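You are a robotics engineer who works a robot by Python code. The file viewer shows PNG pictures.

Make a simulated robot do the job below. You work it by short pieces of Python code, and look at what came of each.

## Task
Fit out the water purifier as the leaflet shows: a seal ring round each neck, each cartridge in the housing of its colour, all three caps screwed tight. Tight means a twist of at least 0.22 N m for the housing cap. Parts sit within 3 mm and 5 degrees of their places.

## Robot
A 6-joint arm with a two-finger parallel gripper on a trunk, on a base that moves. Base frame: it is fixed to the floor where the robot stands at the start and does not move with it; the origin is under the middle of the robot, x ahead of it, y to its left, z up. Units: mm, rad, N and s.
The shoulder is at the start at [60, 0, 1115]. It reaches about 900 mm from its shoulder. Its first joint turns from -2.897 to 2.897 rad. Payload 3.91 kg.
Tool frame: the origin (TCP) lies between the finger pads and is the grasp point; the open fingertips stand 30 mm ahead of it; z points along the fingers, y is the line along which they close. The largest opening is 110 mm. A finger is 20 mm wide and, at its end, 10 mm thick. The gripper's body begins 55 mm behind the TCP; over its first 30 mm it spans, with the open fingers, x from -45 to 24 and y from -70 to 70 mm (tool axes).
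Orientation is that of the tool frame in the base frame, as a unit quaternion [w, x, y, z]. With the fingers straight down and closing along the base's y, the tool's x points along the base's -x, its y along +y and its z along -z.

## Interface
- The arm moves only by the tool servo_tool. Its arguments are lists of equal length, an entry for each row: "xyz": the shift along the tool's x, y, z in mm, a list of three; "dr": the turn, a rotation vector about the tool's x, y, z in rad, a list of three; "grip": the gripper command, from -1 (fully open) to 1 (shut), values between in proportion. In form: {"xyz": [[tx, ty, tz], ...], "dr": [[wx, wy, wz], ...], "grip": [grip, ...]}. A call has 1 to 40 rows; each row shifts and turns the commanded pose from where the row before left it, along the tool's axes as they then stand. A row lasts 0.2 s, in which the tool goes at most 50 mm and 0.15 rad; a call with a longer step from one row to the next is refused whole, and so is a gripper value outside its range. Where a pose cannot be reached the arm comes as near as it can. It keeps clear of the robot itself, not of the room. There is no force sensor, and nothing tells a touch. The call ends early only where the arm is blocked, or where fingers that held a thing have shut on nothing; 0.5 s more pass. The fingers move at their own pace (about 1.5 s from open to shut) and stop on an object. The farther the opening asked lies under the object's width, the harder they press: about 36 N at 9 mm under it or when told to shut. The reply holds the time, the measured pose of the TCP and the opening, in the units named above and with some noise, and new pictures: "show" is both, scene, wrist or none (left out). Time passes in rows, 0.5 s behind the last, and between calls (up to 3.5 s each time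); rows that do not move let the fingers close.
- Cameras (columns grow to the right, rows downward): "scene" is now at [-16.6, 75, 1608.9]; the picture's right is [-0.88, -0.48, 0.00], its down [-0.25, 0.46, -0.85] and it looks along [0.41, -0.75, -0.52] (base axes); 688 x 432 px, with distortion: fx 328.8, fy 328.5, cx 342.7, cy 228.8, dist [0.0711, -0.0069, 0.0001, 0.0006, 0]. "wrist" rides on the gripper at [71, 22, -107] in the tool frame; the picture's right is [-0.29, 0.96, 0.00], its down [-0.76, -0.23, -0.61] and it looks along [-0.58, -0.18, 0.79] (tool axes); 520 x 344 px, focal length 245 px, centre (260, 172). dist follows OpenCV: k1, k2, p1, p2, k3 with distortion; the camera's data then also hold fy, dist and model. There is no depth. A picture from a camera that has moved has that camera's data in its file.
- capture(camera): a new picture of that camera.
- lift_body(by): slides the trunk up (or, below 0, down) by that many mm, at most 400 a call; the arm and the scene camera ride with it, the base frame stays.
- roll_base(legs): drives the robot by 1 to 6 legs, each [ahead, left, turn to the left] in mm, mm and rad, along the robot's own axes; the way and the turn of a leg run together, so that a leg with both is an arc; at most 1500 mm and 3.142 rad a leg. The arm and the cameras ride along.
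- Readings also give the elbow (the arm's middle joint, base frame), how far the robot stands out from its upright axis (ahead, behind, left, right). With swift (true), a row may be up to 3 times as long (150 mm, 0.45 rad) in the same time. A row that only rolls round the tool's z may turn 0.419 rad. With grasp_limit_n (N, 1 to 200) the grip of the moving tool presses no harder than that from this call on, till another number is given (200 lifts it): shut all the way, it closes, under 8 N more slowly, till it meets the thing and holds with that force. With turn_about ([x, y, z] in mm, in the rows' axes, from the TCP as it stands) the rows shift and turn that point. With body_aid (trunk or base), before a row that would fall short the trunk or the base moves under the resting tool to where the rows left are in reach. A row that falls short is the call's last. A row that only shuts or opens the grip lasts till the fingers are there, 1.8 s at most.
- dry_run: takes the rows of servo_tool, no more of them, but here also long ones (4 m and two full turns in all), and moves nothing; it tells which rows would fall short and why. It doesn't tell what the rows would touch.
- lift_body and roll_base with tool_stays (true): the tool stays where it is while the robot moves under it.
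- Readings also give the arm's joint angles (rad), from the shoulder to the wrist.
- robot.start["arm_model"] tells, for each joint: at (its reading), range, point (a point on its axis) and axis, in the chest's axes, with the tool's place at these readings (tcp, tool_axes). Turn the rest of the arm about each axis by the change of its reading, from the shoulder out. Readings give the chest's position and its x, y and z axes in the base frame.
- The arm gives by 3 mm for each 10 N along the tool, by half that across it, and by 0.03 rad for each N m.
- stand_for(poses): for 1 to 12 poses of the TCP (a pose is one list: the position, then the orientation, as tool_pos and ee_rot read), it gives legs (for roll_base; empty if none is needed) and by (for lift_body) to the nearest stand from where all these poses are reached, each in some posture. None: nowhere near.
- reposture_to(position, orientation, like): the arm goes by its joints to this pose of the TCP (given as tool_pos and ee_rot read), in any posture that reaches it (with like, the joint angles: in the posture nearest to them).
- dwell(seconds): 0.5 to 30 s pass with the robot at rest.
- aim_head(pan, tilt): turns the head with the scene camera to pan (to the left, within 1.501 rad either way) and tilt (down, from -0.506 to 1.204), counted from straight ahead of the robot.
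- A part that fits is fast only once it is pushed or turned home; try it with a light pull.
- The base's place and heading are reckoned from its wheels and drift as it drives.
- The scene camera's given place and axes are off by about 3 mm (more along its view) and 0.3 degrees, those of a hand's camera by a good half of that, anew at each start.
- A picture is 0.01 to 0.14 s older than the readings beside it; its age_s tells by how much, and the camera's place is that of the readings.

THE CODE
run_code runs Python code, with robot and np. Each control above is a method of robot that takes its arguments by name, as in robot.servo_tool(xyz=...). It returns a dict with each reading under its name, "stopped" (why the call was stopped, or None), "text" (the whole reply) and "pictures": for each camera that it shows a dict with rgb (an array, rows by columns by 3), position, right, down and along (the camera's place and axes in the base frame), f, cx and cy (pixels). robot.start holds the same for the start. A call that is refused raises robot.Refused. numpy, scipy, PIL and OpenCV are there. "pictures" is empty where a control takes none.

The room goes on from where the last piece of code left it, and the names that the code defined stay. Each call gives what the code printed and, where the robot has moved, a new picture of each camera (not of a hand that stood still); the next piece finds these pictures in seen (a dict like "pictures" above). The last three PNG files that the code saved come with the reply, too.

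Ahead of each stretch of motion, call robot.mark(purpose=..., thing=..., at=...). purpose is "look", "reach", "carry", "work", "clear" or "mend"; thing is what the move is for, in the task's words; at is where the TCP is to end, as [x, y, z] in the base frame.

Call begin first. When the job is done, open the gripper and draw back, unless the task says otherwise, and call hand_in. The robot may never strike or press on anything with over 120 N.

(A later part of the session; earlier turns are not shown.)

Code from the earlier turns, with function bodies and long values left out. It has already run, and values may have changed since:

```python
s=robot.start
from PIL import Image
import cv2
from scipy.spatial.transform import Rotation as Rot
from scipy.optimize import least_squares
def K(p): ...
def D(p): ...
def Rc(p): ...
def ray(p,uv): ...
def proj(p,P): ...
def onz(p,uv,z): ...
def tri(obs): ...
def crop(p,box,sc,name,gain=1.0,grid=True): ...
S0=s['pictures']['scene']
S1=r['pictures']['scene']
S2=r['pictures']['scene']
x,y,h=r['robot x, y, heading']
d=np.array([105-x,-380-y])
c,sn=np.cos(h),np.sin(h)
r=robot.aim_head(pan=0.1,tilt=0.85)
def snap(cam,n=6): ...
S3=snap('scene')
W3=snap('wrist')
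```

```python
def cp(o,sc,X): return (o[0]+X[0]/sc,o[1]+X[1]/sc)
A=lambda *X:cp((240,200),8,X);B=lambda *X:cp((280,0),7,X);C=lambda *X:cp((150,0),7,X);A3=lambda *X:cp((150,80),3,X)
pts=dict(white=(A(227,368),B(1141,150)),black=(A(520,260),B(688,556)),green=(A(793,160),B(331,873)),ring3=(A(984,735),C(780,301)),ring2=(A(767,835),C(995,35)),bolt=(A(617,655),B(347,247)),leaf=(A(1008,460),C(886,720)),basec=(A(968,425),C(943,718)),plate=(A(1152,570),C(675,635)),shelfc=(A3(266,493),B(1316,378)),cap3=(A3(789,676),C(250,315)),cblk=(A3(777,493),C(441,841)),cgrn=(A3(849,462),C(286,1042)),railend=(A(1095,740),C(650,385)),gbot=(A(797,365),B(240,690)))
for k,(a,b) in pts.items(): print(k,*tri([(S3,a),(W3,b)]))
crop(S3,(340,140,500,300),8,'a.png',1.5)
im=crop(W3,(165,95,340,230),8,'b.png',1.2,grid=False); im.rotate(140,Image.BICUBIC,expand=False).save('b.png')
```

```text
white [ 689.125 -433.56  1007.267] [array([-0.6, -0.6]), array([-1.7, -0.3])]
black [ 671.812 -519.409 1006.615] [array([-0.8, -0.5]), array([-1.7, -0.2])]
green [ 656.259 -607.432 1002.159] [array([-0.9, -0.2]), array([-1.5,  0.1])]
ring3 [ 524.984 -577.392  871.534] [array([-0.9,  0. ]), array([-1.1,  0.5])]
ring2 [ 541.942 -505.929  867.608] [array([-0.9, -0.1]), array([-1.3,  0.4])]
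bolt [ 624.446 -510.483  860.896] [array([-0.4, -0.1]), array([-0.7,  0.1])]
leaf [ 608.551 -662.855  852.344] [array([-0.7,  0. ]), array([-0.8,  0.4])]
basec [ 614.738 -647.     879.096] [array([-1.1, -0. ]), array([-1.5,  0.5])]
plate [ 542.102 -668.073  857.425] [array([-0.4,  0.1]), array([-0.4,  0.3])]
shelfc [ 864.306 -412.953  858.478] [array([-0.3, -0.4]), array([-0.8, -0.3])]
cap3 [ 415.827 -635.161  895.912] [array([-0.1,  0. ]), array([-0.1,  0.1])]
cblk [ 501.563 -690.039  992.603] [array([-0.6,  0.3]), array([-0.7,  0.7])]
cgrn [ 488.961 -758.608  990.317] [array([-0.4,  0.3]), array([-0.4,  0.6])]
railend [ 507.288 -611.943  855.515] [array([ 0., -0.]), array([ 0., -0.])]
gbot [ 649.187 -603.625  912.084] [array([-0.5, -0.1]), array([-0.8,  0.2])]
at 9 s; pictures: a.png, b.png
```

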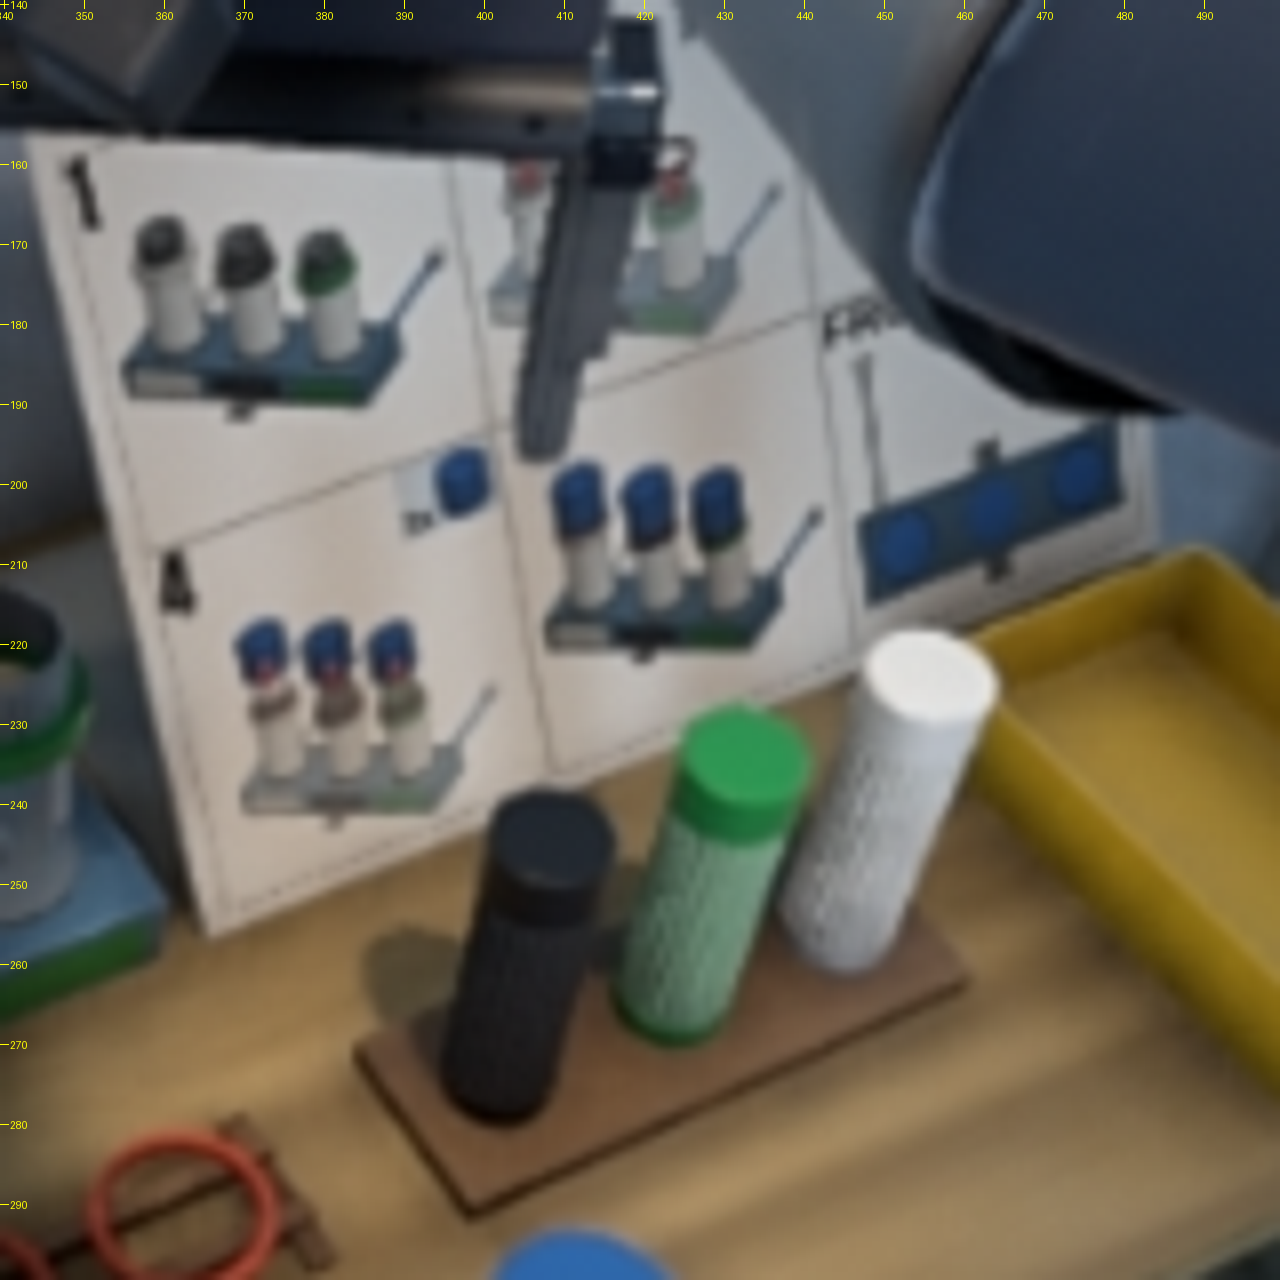

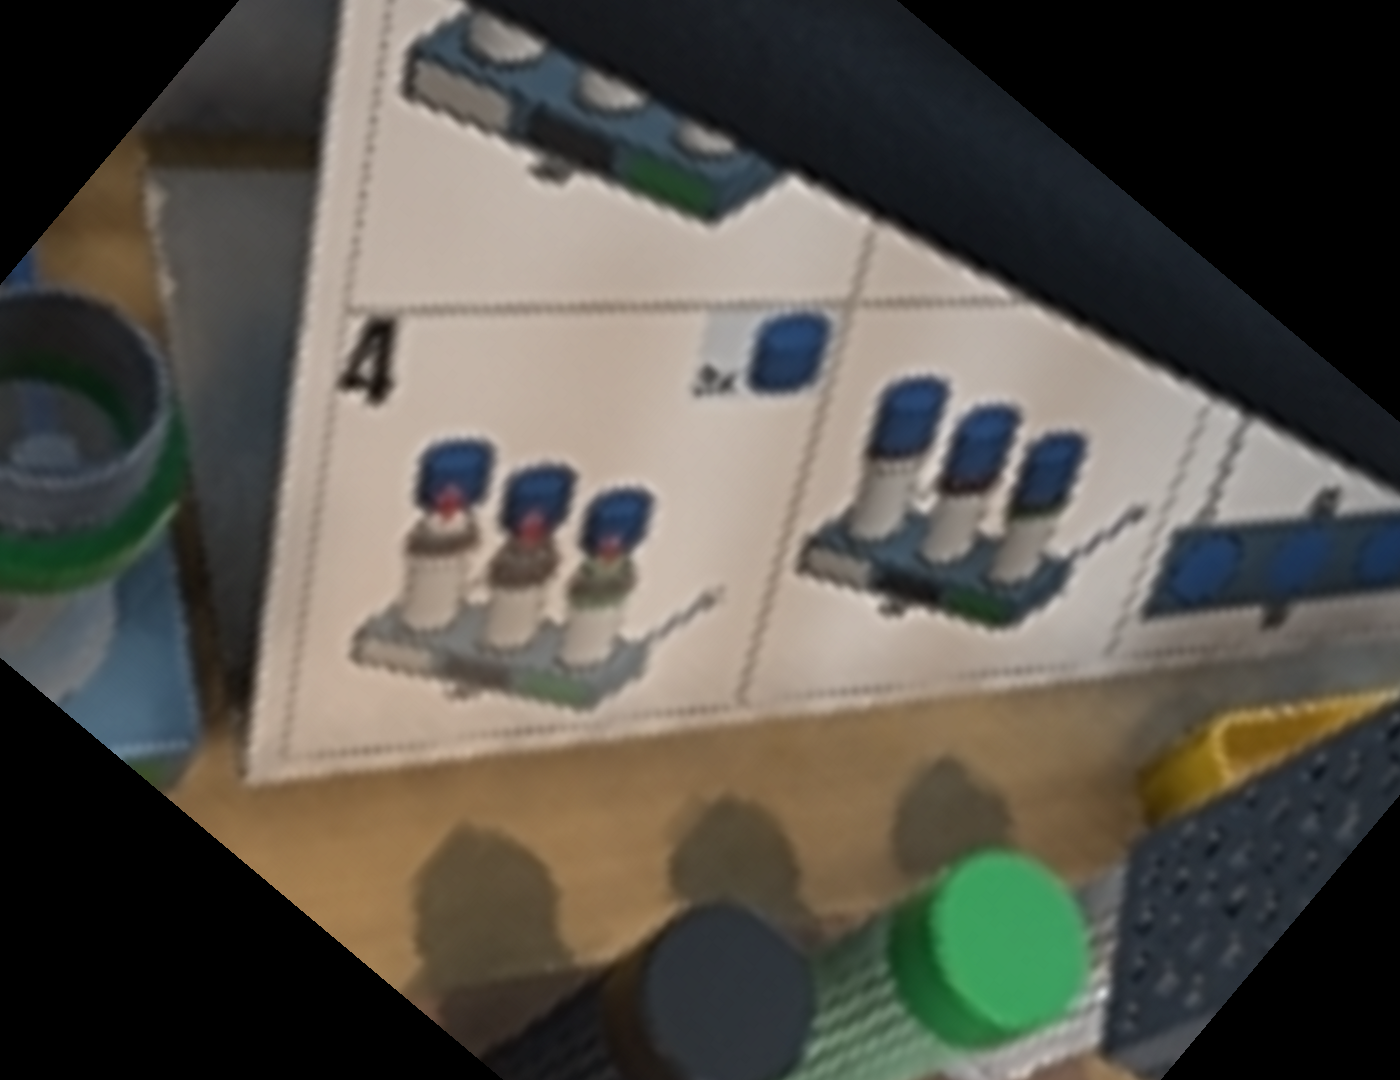

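```python
def Rtool(psi):
    return Rot.from_euler('z',psi).as_matrix()@np.diag([-1.,1,-1])
def q2R(q): return Rot.from_quat([q[1],q[2],q[3],q[0]]).as_matrix()
def yawof(R): return np.arctan2(-R[1,0],-R[0,0])
def gw(w): return float(np.clip(1-w/55.,-1,1))
last=r
cmd=dict(p=np.array(r['tool_pos']),R=q2R(r['ee_rot']),g=-1.0); cmd['psi']=yawof(cmd['R']); cmd['R']=Rtool(cmd['psi'])
W3['tp']=np.array(r['tool_pos']);W3['tR']=q2R(r['ee_rot']);W3['w']=110.1
def plan(wps,vmax=45,wmax=0.14,blend=30,acc=18,grip=None,gfrac=(0,1)):
    """wps: list of (x,y,z,psi); rounded corners, eased speed"""
    P=[np.r_[cmd['p'],cmd['psi']]]+[np.array(w,float) for w in wps]
    dense=[P[0]]
    for i in range(1,len(P)):
        if i<len(P)-1:
            a,b,c=P[i-1],P[i],P[i+1]
            la=max(np.linalg.norm((b-a)[:3]),1e-6);lc=max(np.linalg.norm((c-b)[:3]),1e-6)
            bl=blend[i-1] if hasattr(blend,'__len__') else blend
            p0=b+(a-b)*min(bl/la,.5);p2=b+(c-b)*min(bl/lc,.5)
            st=dense[-1]
            dense+= [st+(p0-st)*t for t in np.linspace(0,1,40)[1:]]
            dense+= [(1-t)**2*p0+2*t*(1-t)*b+t*t*p2 for t in np.linspace(0,1,30)[1:]]
        else:
            st=dense[-1]; dense+=[st+(P[i]-st)*t for t in np.linspace(0,1,40)[1:]]
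    dense=np.array(dense);dd=np.diff(dense,axis=0)
    ds=np.maximum(np.linalg.norm(dd[:,:3],axis=1),np.abs(dd[:,3])*vmax/wmax)+1e-9
    S=np.r_[0,np.cumsum(ds)];L=S[-1]
    n=1
    while True:
        i=np.arange(n);v=np.minimum(vmax,np.minimum((i+.7)*acc,(n-i-.5)*acc))
        if v.sum()>=L:break
        n+=1
    ss=np.cumsum(v)/v.sum()*L
    Q=np.array([np.interp(ss,S,dense[:,k]) for k in range(4)]).T
    xyz=[];dr=[];gs=[];p=cmd['p'].copy();R=cmd['R'].copy()
    g1=cmd['g'] if grip is None else grip
    for j,q in enumerate(Q):
        Rn=Rtool(q[3])
        xyz.append((R.T@(q[:3]-p)).tolist());dr.append(Rot.from_matrix(R.T@Rn).as_rotvec().tolist())
        gs.append(float(g1 if ss[j]/L>=gfrac[0] else cmd['g']))
        p=q[:3];R=Rn
    return dict(xyz=xyz,dr=dr,grip=gs),Q
def report(r):
    R=q2R(r['ee_rot'])
    print('t',r['time'],'stop',r['stopped'],'pos',r['tool_pos'],'err',np.array(r['tool_pos'])-cmd['p'],'roterr',Rot.from_matrix(R@cmd['R'].T).as_rotvec(),'w',r['gripper_width'],'q',r['joint angles'],'chest',r['chest position'])
def go(wps,**kw):
    global last
    rows,Q=plan(wps,**kw)
    assert len(Q)<=40,len(Q)
    r=robot.servo_tool(**rows); last=r
    cmd.update(p=Q[-1,:3].copy(),psi=Q[-1,3],R=Rtool(Q[-1,3]),g=rows['grip'][-1])
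    report(r)
    if r['stopped']: print(r['text']); raise RuntimeError('stopped')
    return r
def dry(wps,**kw):
    rows,Q=plan(wps,**kw); r=robot.dry_run(**rows); print(len(Q),r['text'])
def wsnap(n=4):
    p=snap('wrist',n);p['tp']=np.array(last['tool_pos']);p['tR']=q2R(last['ee_rot']);p['w']=last['gripper_width'];p['cp']=cmd['p'].copy();p['cR']=cmd['R'].copy();return p
PS=-1.775
dry([(559,-433,1085,PS)],grip=gw(78))
robot.mark(purpose="reach",thing="first seal ring",at=[559,-433,890])
go([(559,-433,1085,PS)],grip=gw(78))
W4=wsnap();S4=snap('scene')
crop(W4,(0,0,520,344),3,'a.png',1.5);crop(S4,(150,80,550,380),3,'b.png',1.5)
```

```text
10 every row is in reach
t 12.0 stop None pos [559.8, -431.4, 1086.1] err [0.8 1.6 1.1] roterr [-0.004  0.002 -0.001] w 78.0 q [-0.75, 0.421, 0.0, 1.583, -0.003, 1.138, 1.751] chest [102.6, -379.3, 1115.4]
at 12 s; pictures: scene, wrist, a.png, b.png
```

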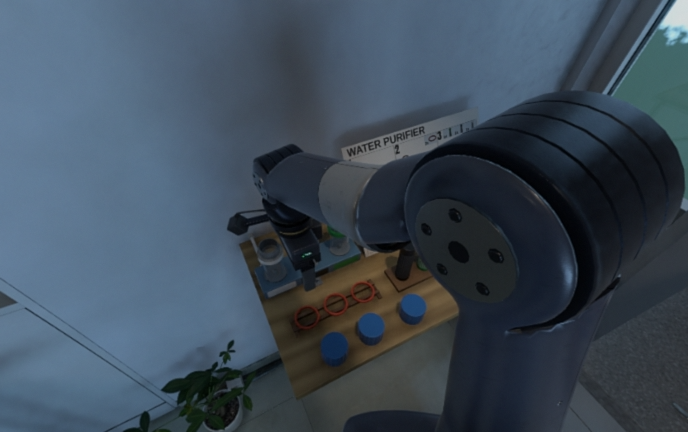

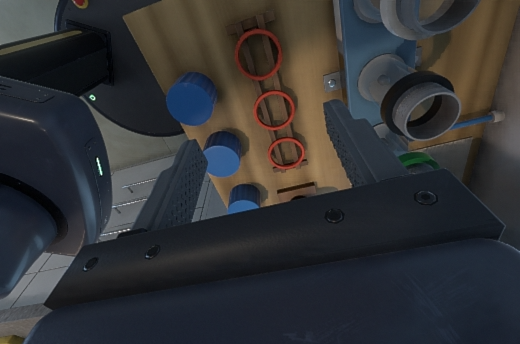

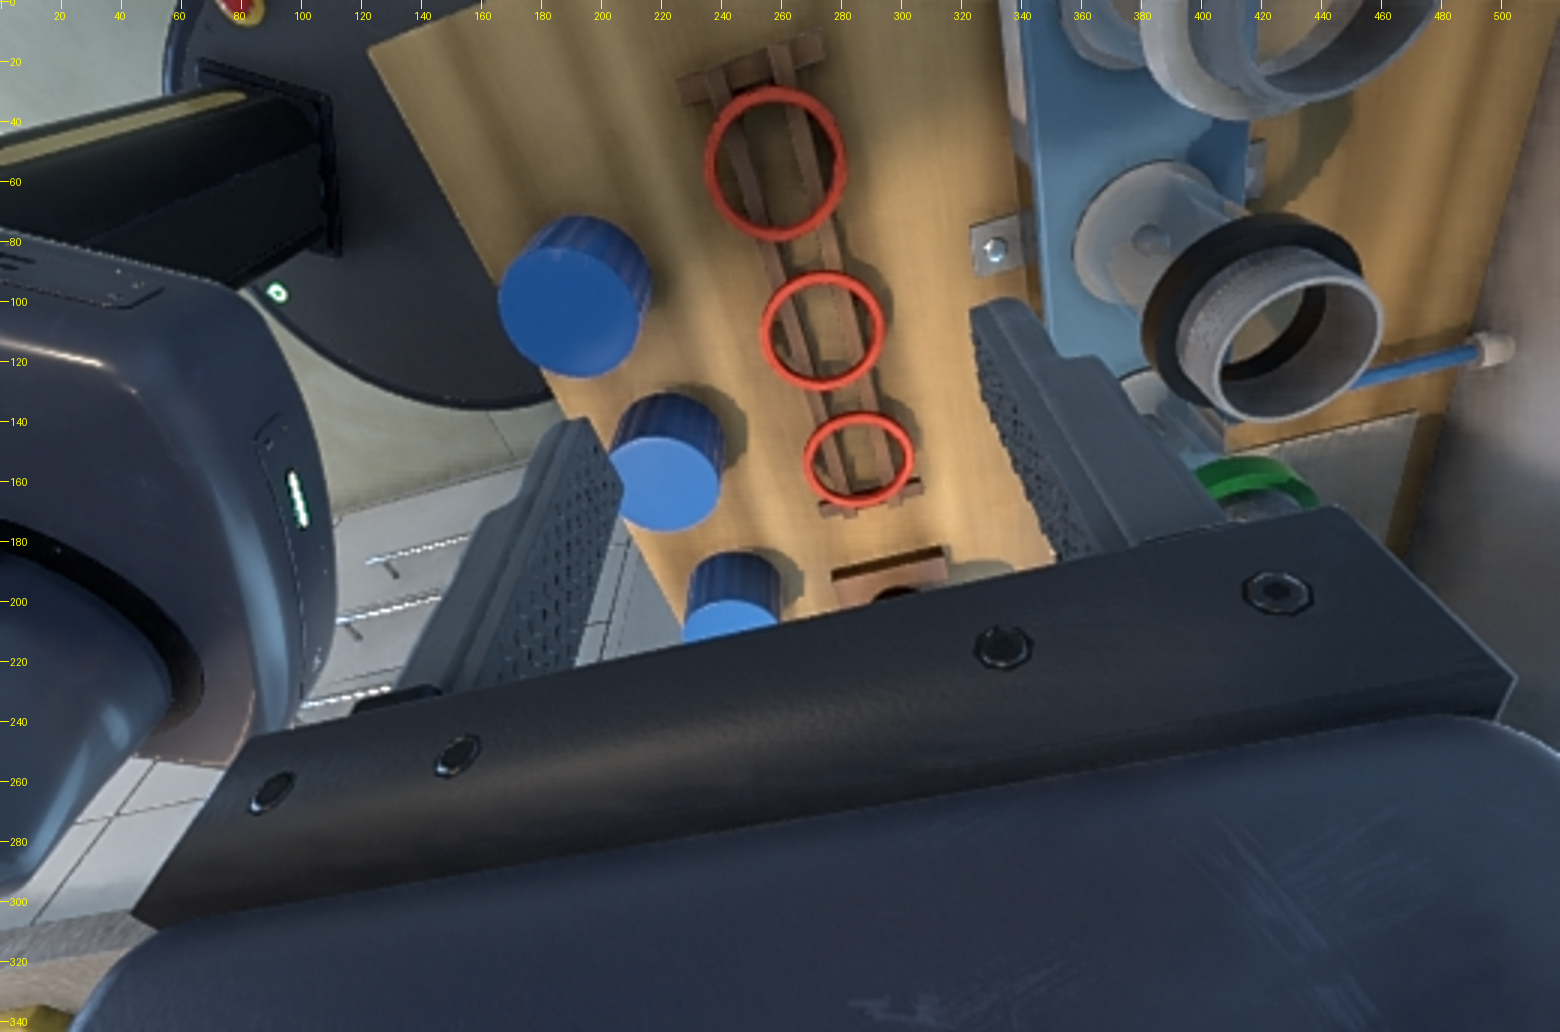

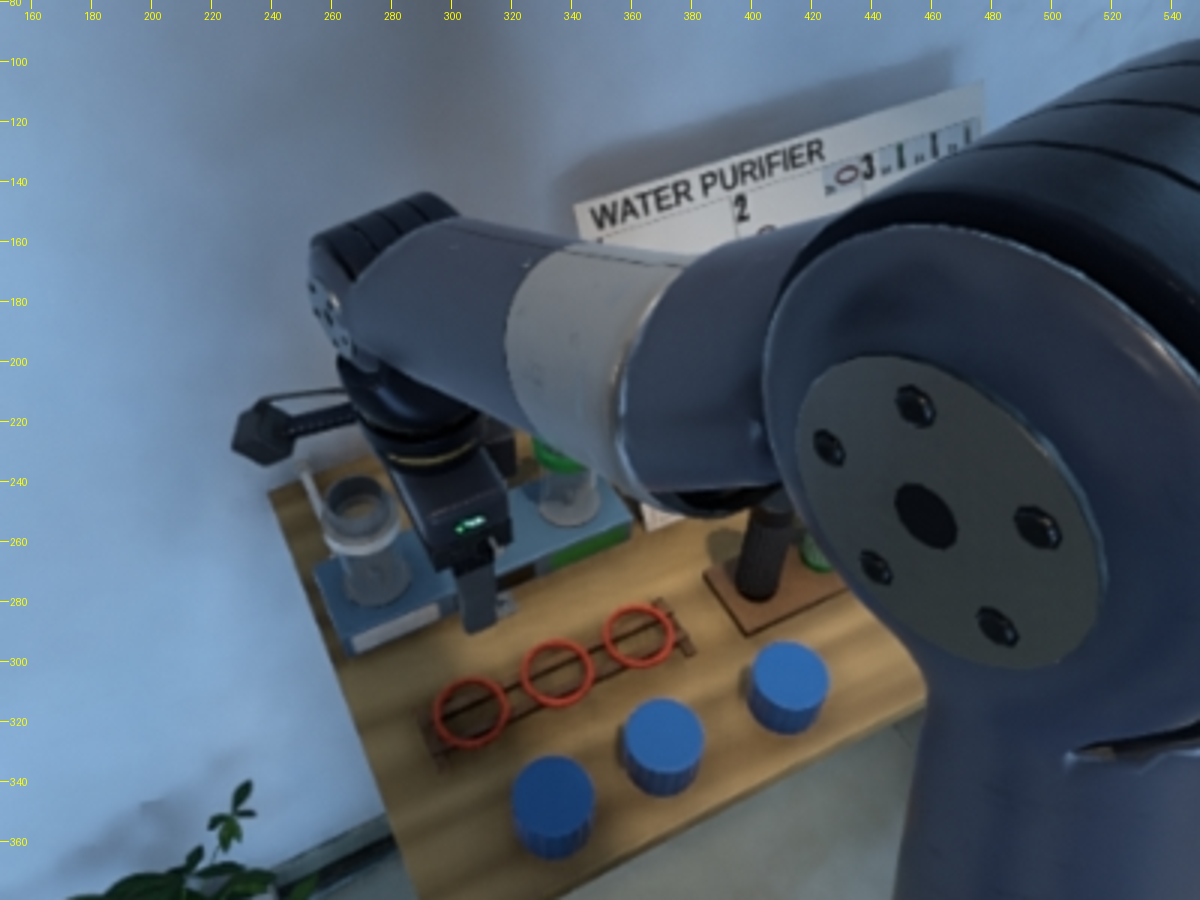

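```python
from scipy.ndimage import map_coordinates, gaussian_filter1d
from PIL import ImageDraw
def crop(p,box,sc,name,gain=1.0,grid=True,pts=None,curves=None):
    a=p['rgb'] if isinstance(p,dict) else p
    a=np.clip(a.astype(float)*gain,0,255).astype(np.uint8)
    x0,y0,x1,y1=box
    im=Image.fromarray(a).crop(box).resize(((x1-x0)*sc,(y1-y0)*sc),Image.BICUBIC)
    d=ImageDraw.Draw(im)
    if grid:
        st=10 if sc>=5 else 20
        for x in range((x0+st-1)//st*st,x1,st):
            X=(x-x0)*sc; d.line([X,0,X,8],fill=(255,255,0)); d.text((X-8,10),str(x),fill=(255,255,0))
        for y in range((y0+st-1)//st*st,y1,st):
            Y=(y-y0)*sc; d.line([0,Y,8,Y],fill=(255,255,0)); d.text((10,Y-5),str(y),fill=(255,255,0))
    if pts is not None:
        for u,v in pts:
            X,Y=(u-x0)*sc,(v-y0)*sc; d.ellipse([X-1.5,Y-1.5,X+1.5,Y+1.5],fill=(0,255,255))
    for i,c in enumerate(curves or []):
        d.line([((u-x0)*sc,(v-y0)*sc) for u,v in c],fill=[(255,255,0),(0,255,0),(255,0,255),(0,255,255)][i%4])
    if name: im.save(name)
    return im
def circ(c,r,th=None):
    th=np.linspace(0,2*np.pi,73) if th is None else th
    return np.array(c)+r*np.c_[np.cos(th),np.sin(th),0*th]
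def samp(img,uv): return map_coordinates(img,[uv[...,1]-.5,uv[...,0]-.5],order=1,mode='nearest')
def backz(p,uv,z):
    n=cv2.undistortPoints(np.array(uv,float).reshape(-1,1,2),K(p),D(p))[:,0]
    d=np.c_[n,np.ones(len(n))]@Rc(p).T; o=np.array(p['position'])
    return o+d*((z-o[2])/d[:,2])[:,None]
def fit2(P,r=None):
    f=lambda a:np.hypot(P[:,0]-a[0],P[:,1]-a[1])-(a[2] if r is None else r)
    a=least_squares(f,[P[:,0].mean(),P[:,1].mean(),25],loss='soft_l1',f_scale=.3).x
    if r is not None:a[2]=r
    return a,f(a)
def red(p):
    a=p['rgb'].astype(float); return (a[...,0]-1.4*a[...,1])
def findring(p,c,r=26.5,rng=5,it=3,thr=12):
    c=np.array(c,float);img=red(p);H,W=img.shape
    for _ in range(it):
        th=np.linspace(0,2*np.pi,60,endpoint=False);ds=np.linspace(-rng,rng,41);out=[]
        for t in th:
            P=c+np.c_[(r+ds)*np.cos(t),(r+ds)*np.sin(t),0*ds];uv=proj(p,P)
            if uv.min()<1 or uv[:,0].max()>W-1 or uv[:,1].max()>H-1: continue
            v=samp(img,uv)
            if v.max()<thr: continue
            w=np.clip(v-.3*v.max(),0,.4*v.max()); out.append((uv*w[:,None]).sum(0)/w.sum())
        out=np.array(out);a,e=fit2(backz(p,out,c[2]));c[:2]=a[:2];r=a[2]
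    ok=np.abs(e)<max(.6,2.5*np.median(np.abs(e)))
    print('ring',a,'n',ok.sum(),'rms',e[ok].std().round(2))
    return out[ok]
views=dict(S3=S3,W3=W3,W4=W4)
cobs={}
for v,n,uv in [('S3','ring1',A(538,940)),('S3','ring2',A(767,835)),('S3','ring3',A(984,735)),('W3','ring3',C(780,301)),('W3','ring2',C(995,35)),('W4','ring1',(776/3,166/3)),('W4','ring2',(822/3,331/3)),('W4','ring3',(859/3,460/3))]:
    p=views[v];print(v,n,end=' ');cobs[v,n]=findring(p,onz(p,uv,865),rng=7 if v[0]=='S' else 5.5)
crop(W4,(320,0,510,180),7,'a.png',1.6);crop(W4,(110,0,320,215),6,'b.png',1.5,pts=np.vstack([cobs[k] for k in cobs if k[0]=='W4']))
for W in (W3,W4):
    print(W['tR'].T@(W['position']-W['tp']),(W['tR'].T@Rc(W)).T)
    print(proj(W,[W['tp']+W['tR']@np.array([x,y*W['w']/2,30]) for y in(-1,1) for x in (10,-10)])*3)
```

```text
S3 ring1 ring [ 557.758 -434.986   26.004] n 55 rms 0.33
S3 ring2 ring [ 542.045 -508.202   25.883] n 51 rms 0.36
S3 ring3 ring [ 526.733 -581.686   25.998] n 58 rms 0.53
W3 ring3 ring [ 527.259 -577.801   26.593] n 60 rms 0.24
W3 ring2 ring [ 542.473 -504.135   26.448] n 33 rms 0.18
W4 ring1 ring [ 558.036 -428.736   26.757] n 60 rms 0.14
W4 ring2 ring [ 542.541 -502.926   26.76 ] n 60 rms 0.17
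W4 ring3 ring [ 527.162 -576.856   26.638] n 59 rms 0.22
[  72.096   21.18  -106.977] [[-0.29   0.957 -0.   ]
 [-0.759 -0.23  -0.609]
 [-0.583 -0.177  0.793]]
[[ 525.015  428.918]
 [ 567.614  500.528]
 [1047.011  282.493]
 [1054.686  374.709]]
[  69.605   19.517 -107.624] [[-0.289  0.957 -0.001]
 [-0.761 -0.23  -0.606]
 [-0.581 -0.174  0.795]]
[[594.257 398.61 ]
 [632.849 474.284]
 [966.555 293.465]
 [980.184 383.913]]
at 12 s; pictures: a.png, b.png
```

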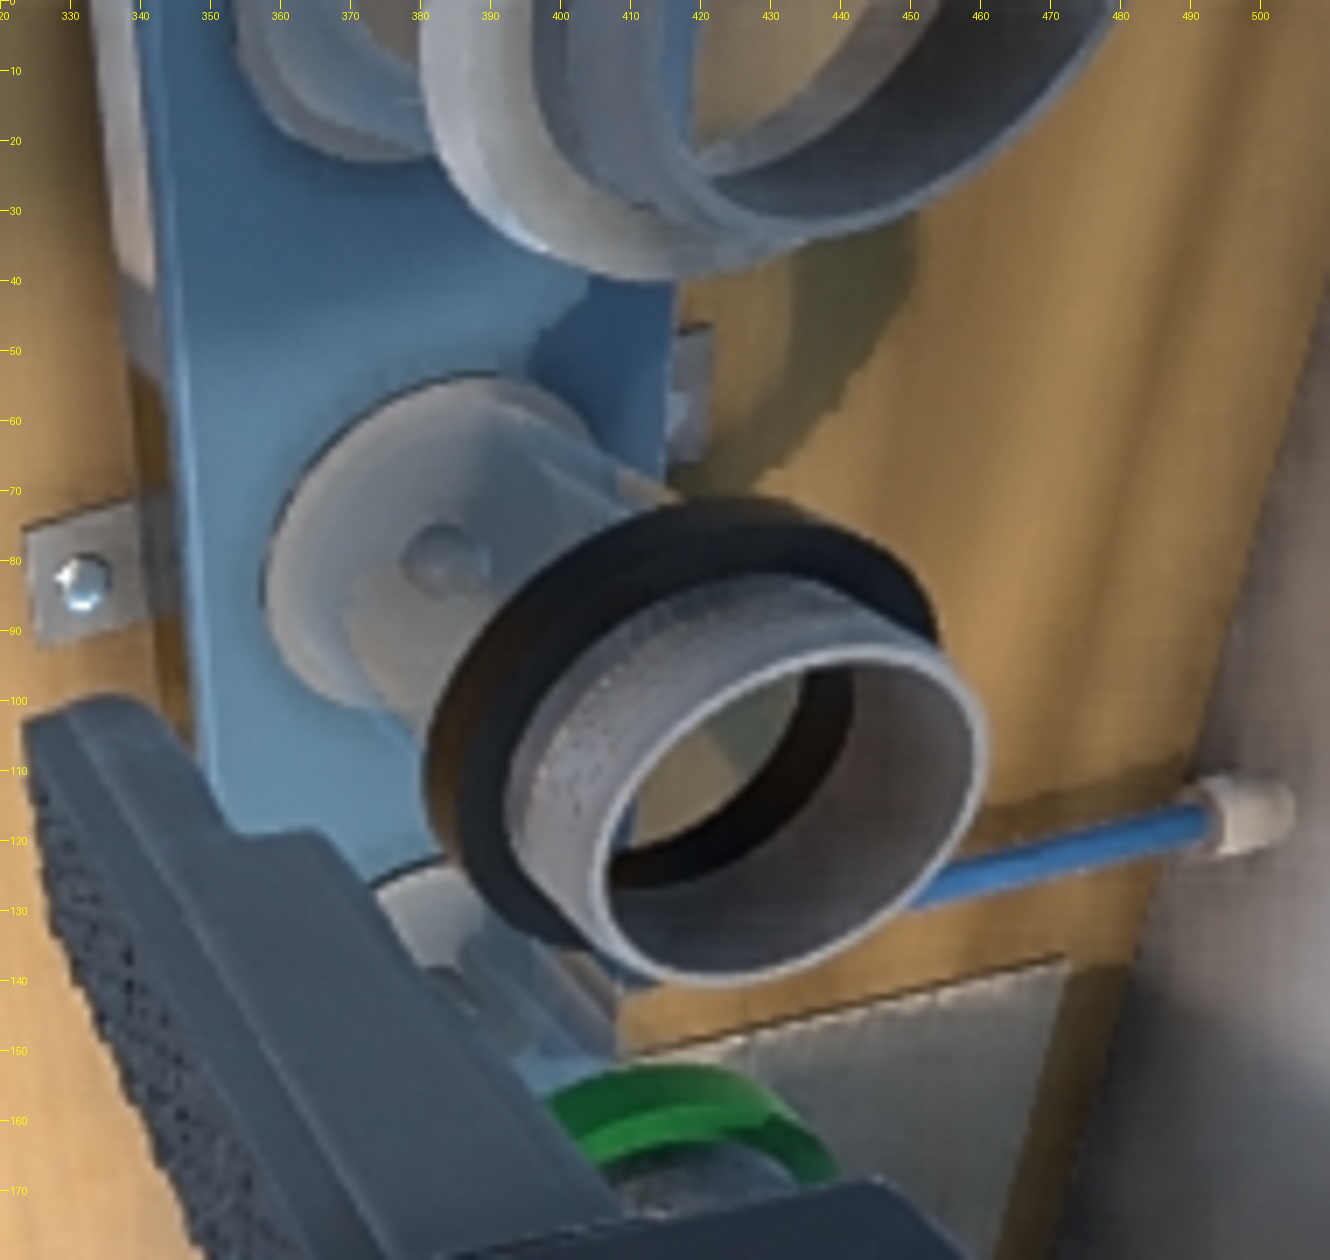

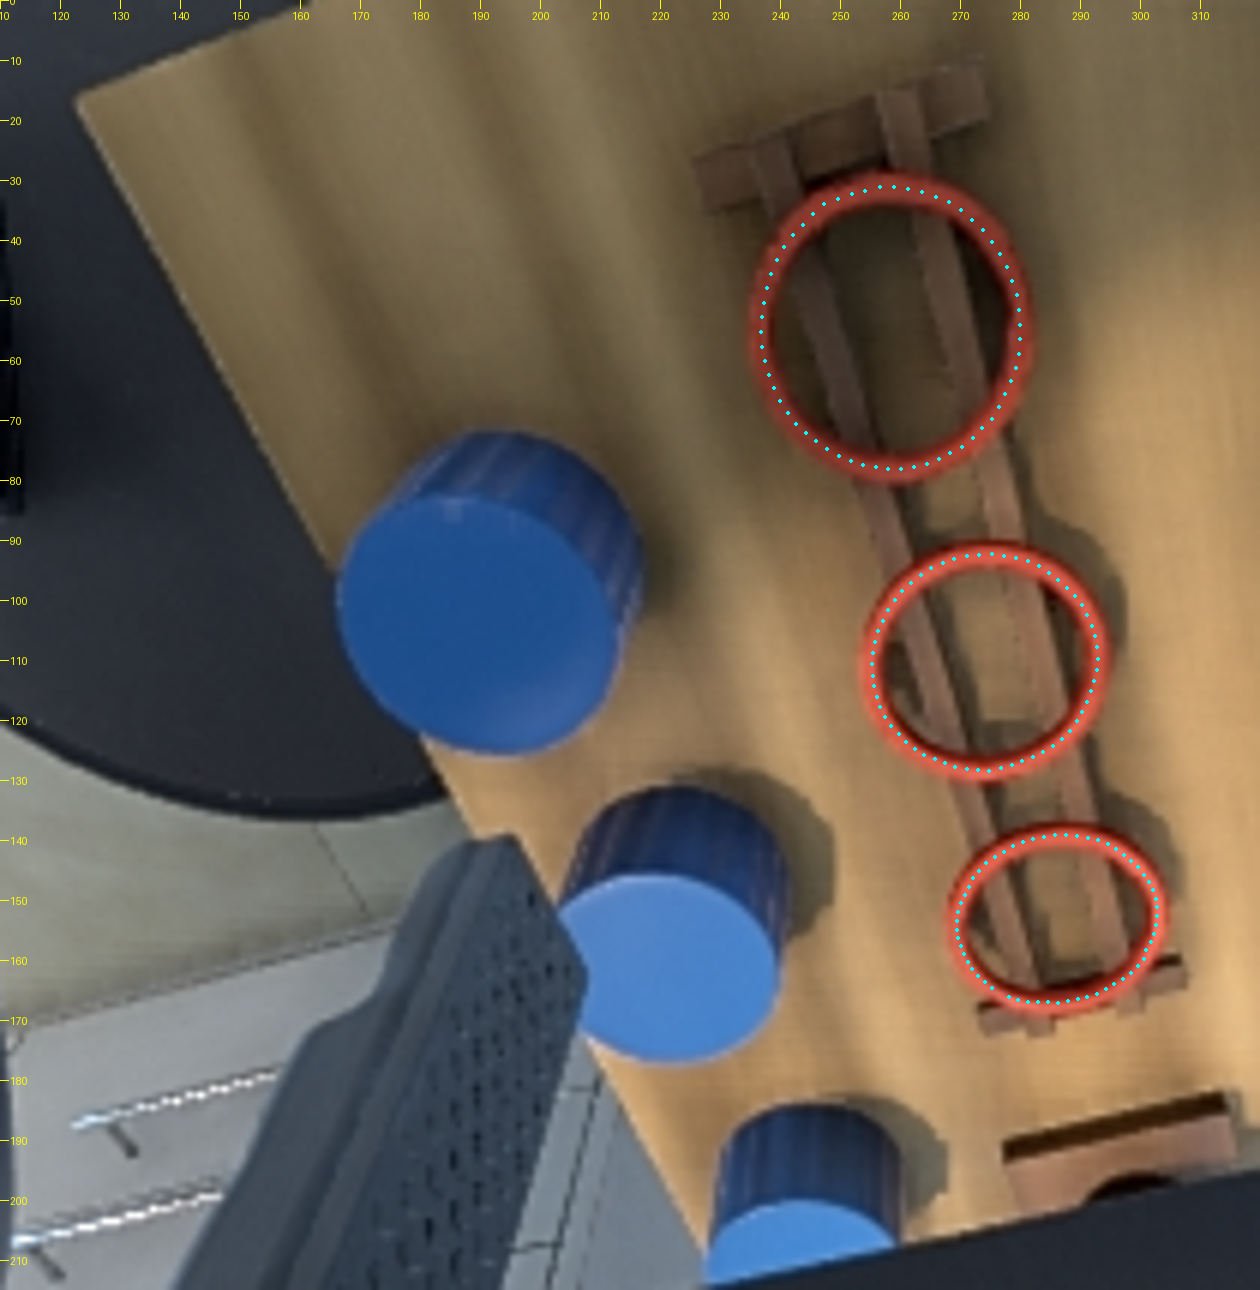

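```python
print(W4['position'],W4['sd'],seen['wrist']['position'])
for i in range(2):
    r=robot.dwell(seconds=0.5);last=r;report(r)
    p=robot.capture(camera='wrist')['pictures']['wrist'];R=q2R(r['ee_rot'])
    print(p['position'],p['along'],R.T@(p['position']-r['tool_pos']),r['ee_rot'],r['robot x, y, heading'])
am=robot.start['arm_model']
def fk(r):
    P=np.array(am['tcp'],float);R=np.array(am['tool_axes'],float).T
    for j in range(6,-1,-1):
        ax=np.array(am['axis'][j],float)
        if not ax.any():continue
        M=Rot.from_rotvec(ax/np.linalg.norm(ax)*(r['joint angles'][j]-am['at'][j])).as_matrix();o=np.array(am['point'][j])
        P=o+M@(P-o);R=M@R
    Cx=np.array(r['chest axes']).T
    return np.array(r['chest position'])+Cx@P,Cx@R
print(fk(r))
```

```text
[ 593.3 -366.8 1193.4] [0. 0. 0.] [ 593.3 -366.8 1193.4]
t 12.5 stop None pos [559.9, -431.4, 1086.2] err [0.9 1.6 1.2] roterr [-0.004  0.002 -0.001] w 78.0 q [-0.75, 0.421, 0.0, 1.583, -0.003, 1.138, 1.751] chest [102.7, -379.3, 1115.4]
[ 593.4 -366.8 1193.4] [-0.29  -0.536 -0.792] [  69.606   19.517 -107.524] [0.001, 0.776, 0.631, -0.002] [100.8, -378.7, -0.773]
t 13.0 stop None pos [559.9, -431.4, 1086.1] err [0.9 1.6 1.1] roterr [-0.004  0.002 -0.001] w 78.0 q [-0.75, 0.421, 0.0, 1.583, -0.003, 1.138, 1.751] chest [102.7, -379.3, 1115.4]
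[ 593.5 -366.8 1193.4] [-0.29  -0.536 -0.792] [  69.626   19.614 -107.624] [0.001, 0.776, 0.631, -0.002] [100.8, -378.7, -0.773]
(array([ 558.122, -432.844, 1086.708]), array([[ 0.203,  0.979, -0.001],
       [ 0.979, -0.203, -0.003],
       [-0.003, -0.   , -1.   ]]))
at 13 s; pictures: scene, wrist
```

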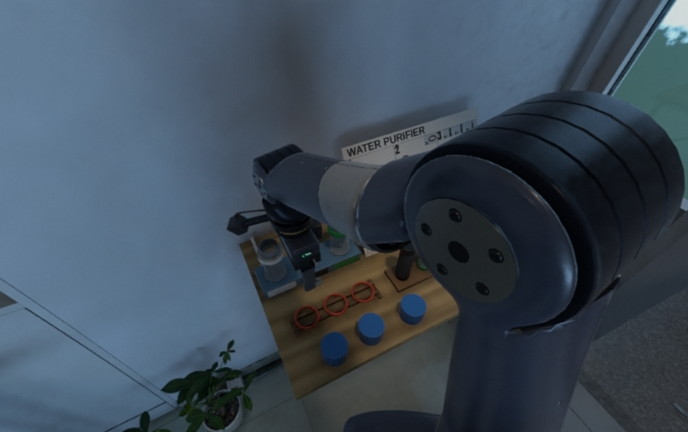

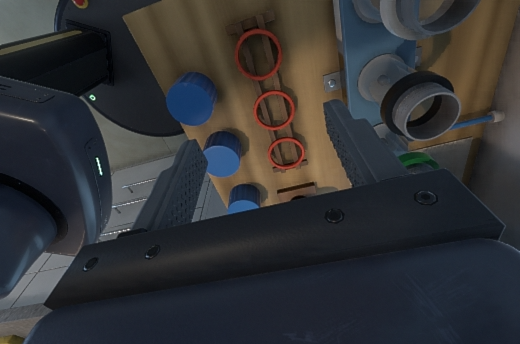

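```python
Rm=np.array([[-0.2895,0.9571,0],[-0.760,-0.230,-0.6078],[-0.5817,-0.176,0.794]]).T
u_,s_,vt_=np.linalg.svd(Rm);Rm=u_@vt_;tm=np.array([71.,22,-107])
TC=dict(position=tm,right=Rm[:,0],down=Rm[:,1],along=Rm[:,2],f=245.,cx=260.,cy=172.)
fo=[(110.1,-1,1,(173,145.3)),(110.1,-1,-1,(186.7,166.7)),(110.1,1,1,(351.7,95.3)),(110.1,1,-1,(353.9,124)),(78,-1,1,(195.7,139.2)),(78,-1,-1,(208.2,162)),(78,1,1,(323.1,103.1))]
f=lambda a:np.concatenate([proj(TC,[a[0]+sx*a[3],a[1]+sy*(w/2+a[4]),a[2]])[0]-uv for w,sy,sx,uv in fo]+[[a[4]*2]])
o=least_squares(f,[0,0,30,10,0]);print(o.x,o.fun)
go([(559.9,-429.4,945,PS)])
W5=wsnap();S5=snap('scene');views['W5']=W5
def camtool(W):
    R=Rc(W)@Rm.T;return W['position']-R@tm,R
print(camtool(W5)[0],fk(last)[0])
for n,c in [('ring1',(558,-429,865)),('ring2',(542.5,-503,865))]: cobs['W5',n]=findring(W5,c,rng=6)
crop(W5,(0,0,520,344),3,'a.png',1.5,pts=np.vstack([cobs[k] for k in cobs if k[0]=='W5']));crop(S5,(220,220,400,375),7,'b.png',1.7)
```

```text
[ 0.76   1.284 26.092  9.054  0.132] [-0.027 -0.134 -0.398  0.592  0.175  0.026  0.149  0.003  0.446 -0.49   0.003 -0.36  -0.371  0.346  0.265]
t 14.6 stop None pos [558.8, -429.2, 945.8] err [-1.1  0.2  0.8] roterr [-0.004  0.002 -0.001] w 78.0 q [-0.759, 0.679, 0.0, 1.709, -0.005, 0.752, 1.761] chest [102.9, -379.3, 1115.4]
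[ 557.72  -428.694  947.133] [ 558.304 -429.296  946.994]
ring [ 558.344 -429.892   27.15 ] n 60 rms 0.11
ring [ 542.668 -505.165   27.166] n 60 rms 0.16
at 15 s; pictures: scene, wrist, a.png, b.png
```

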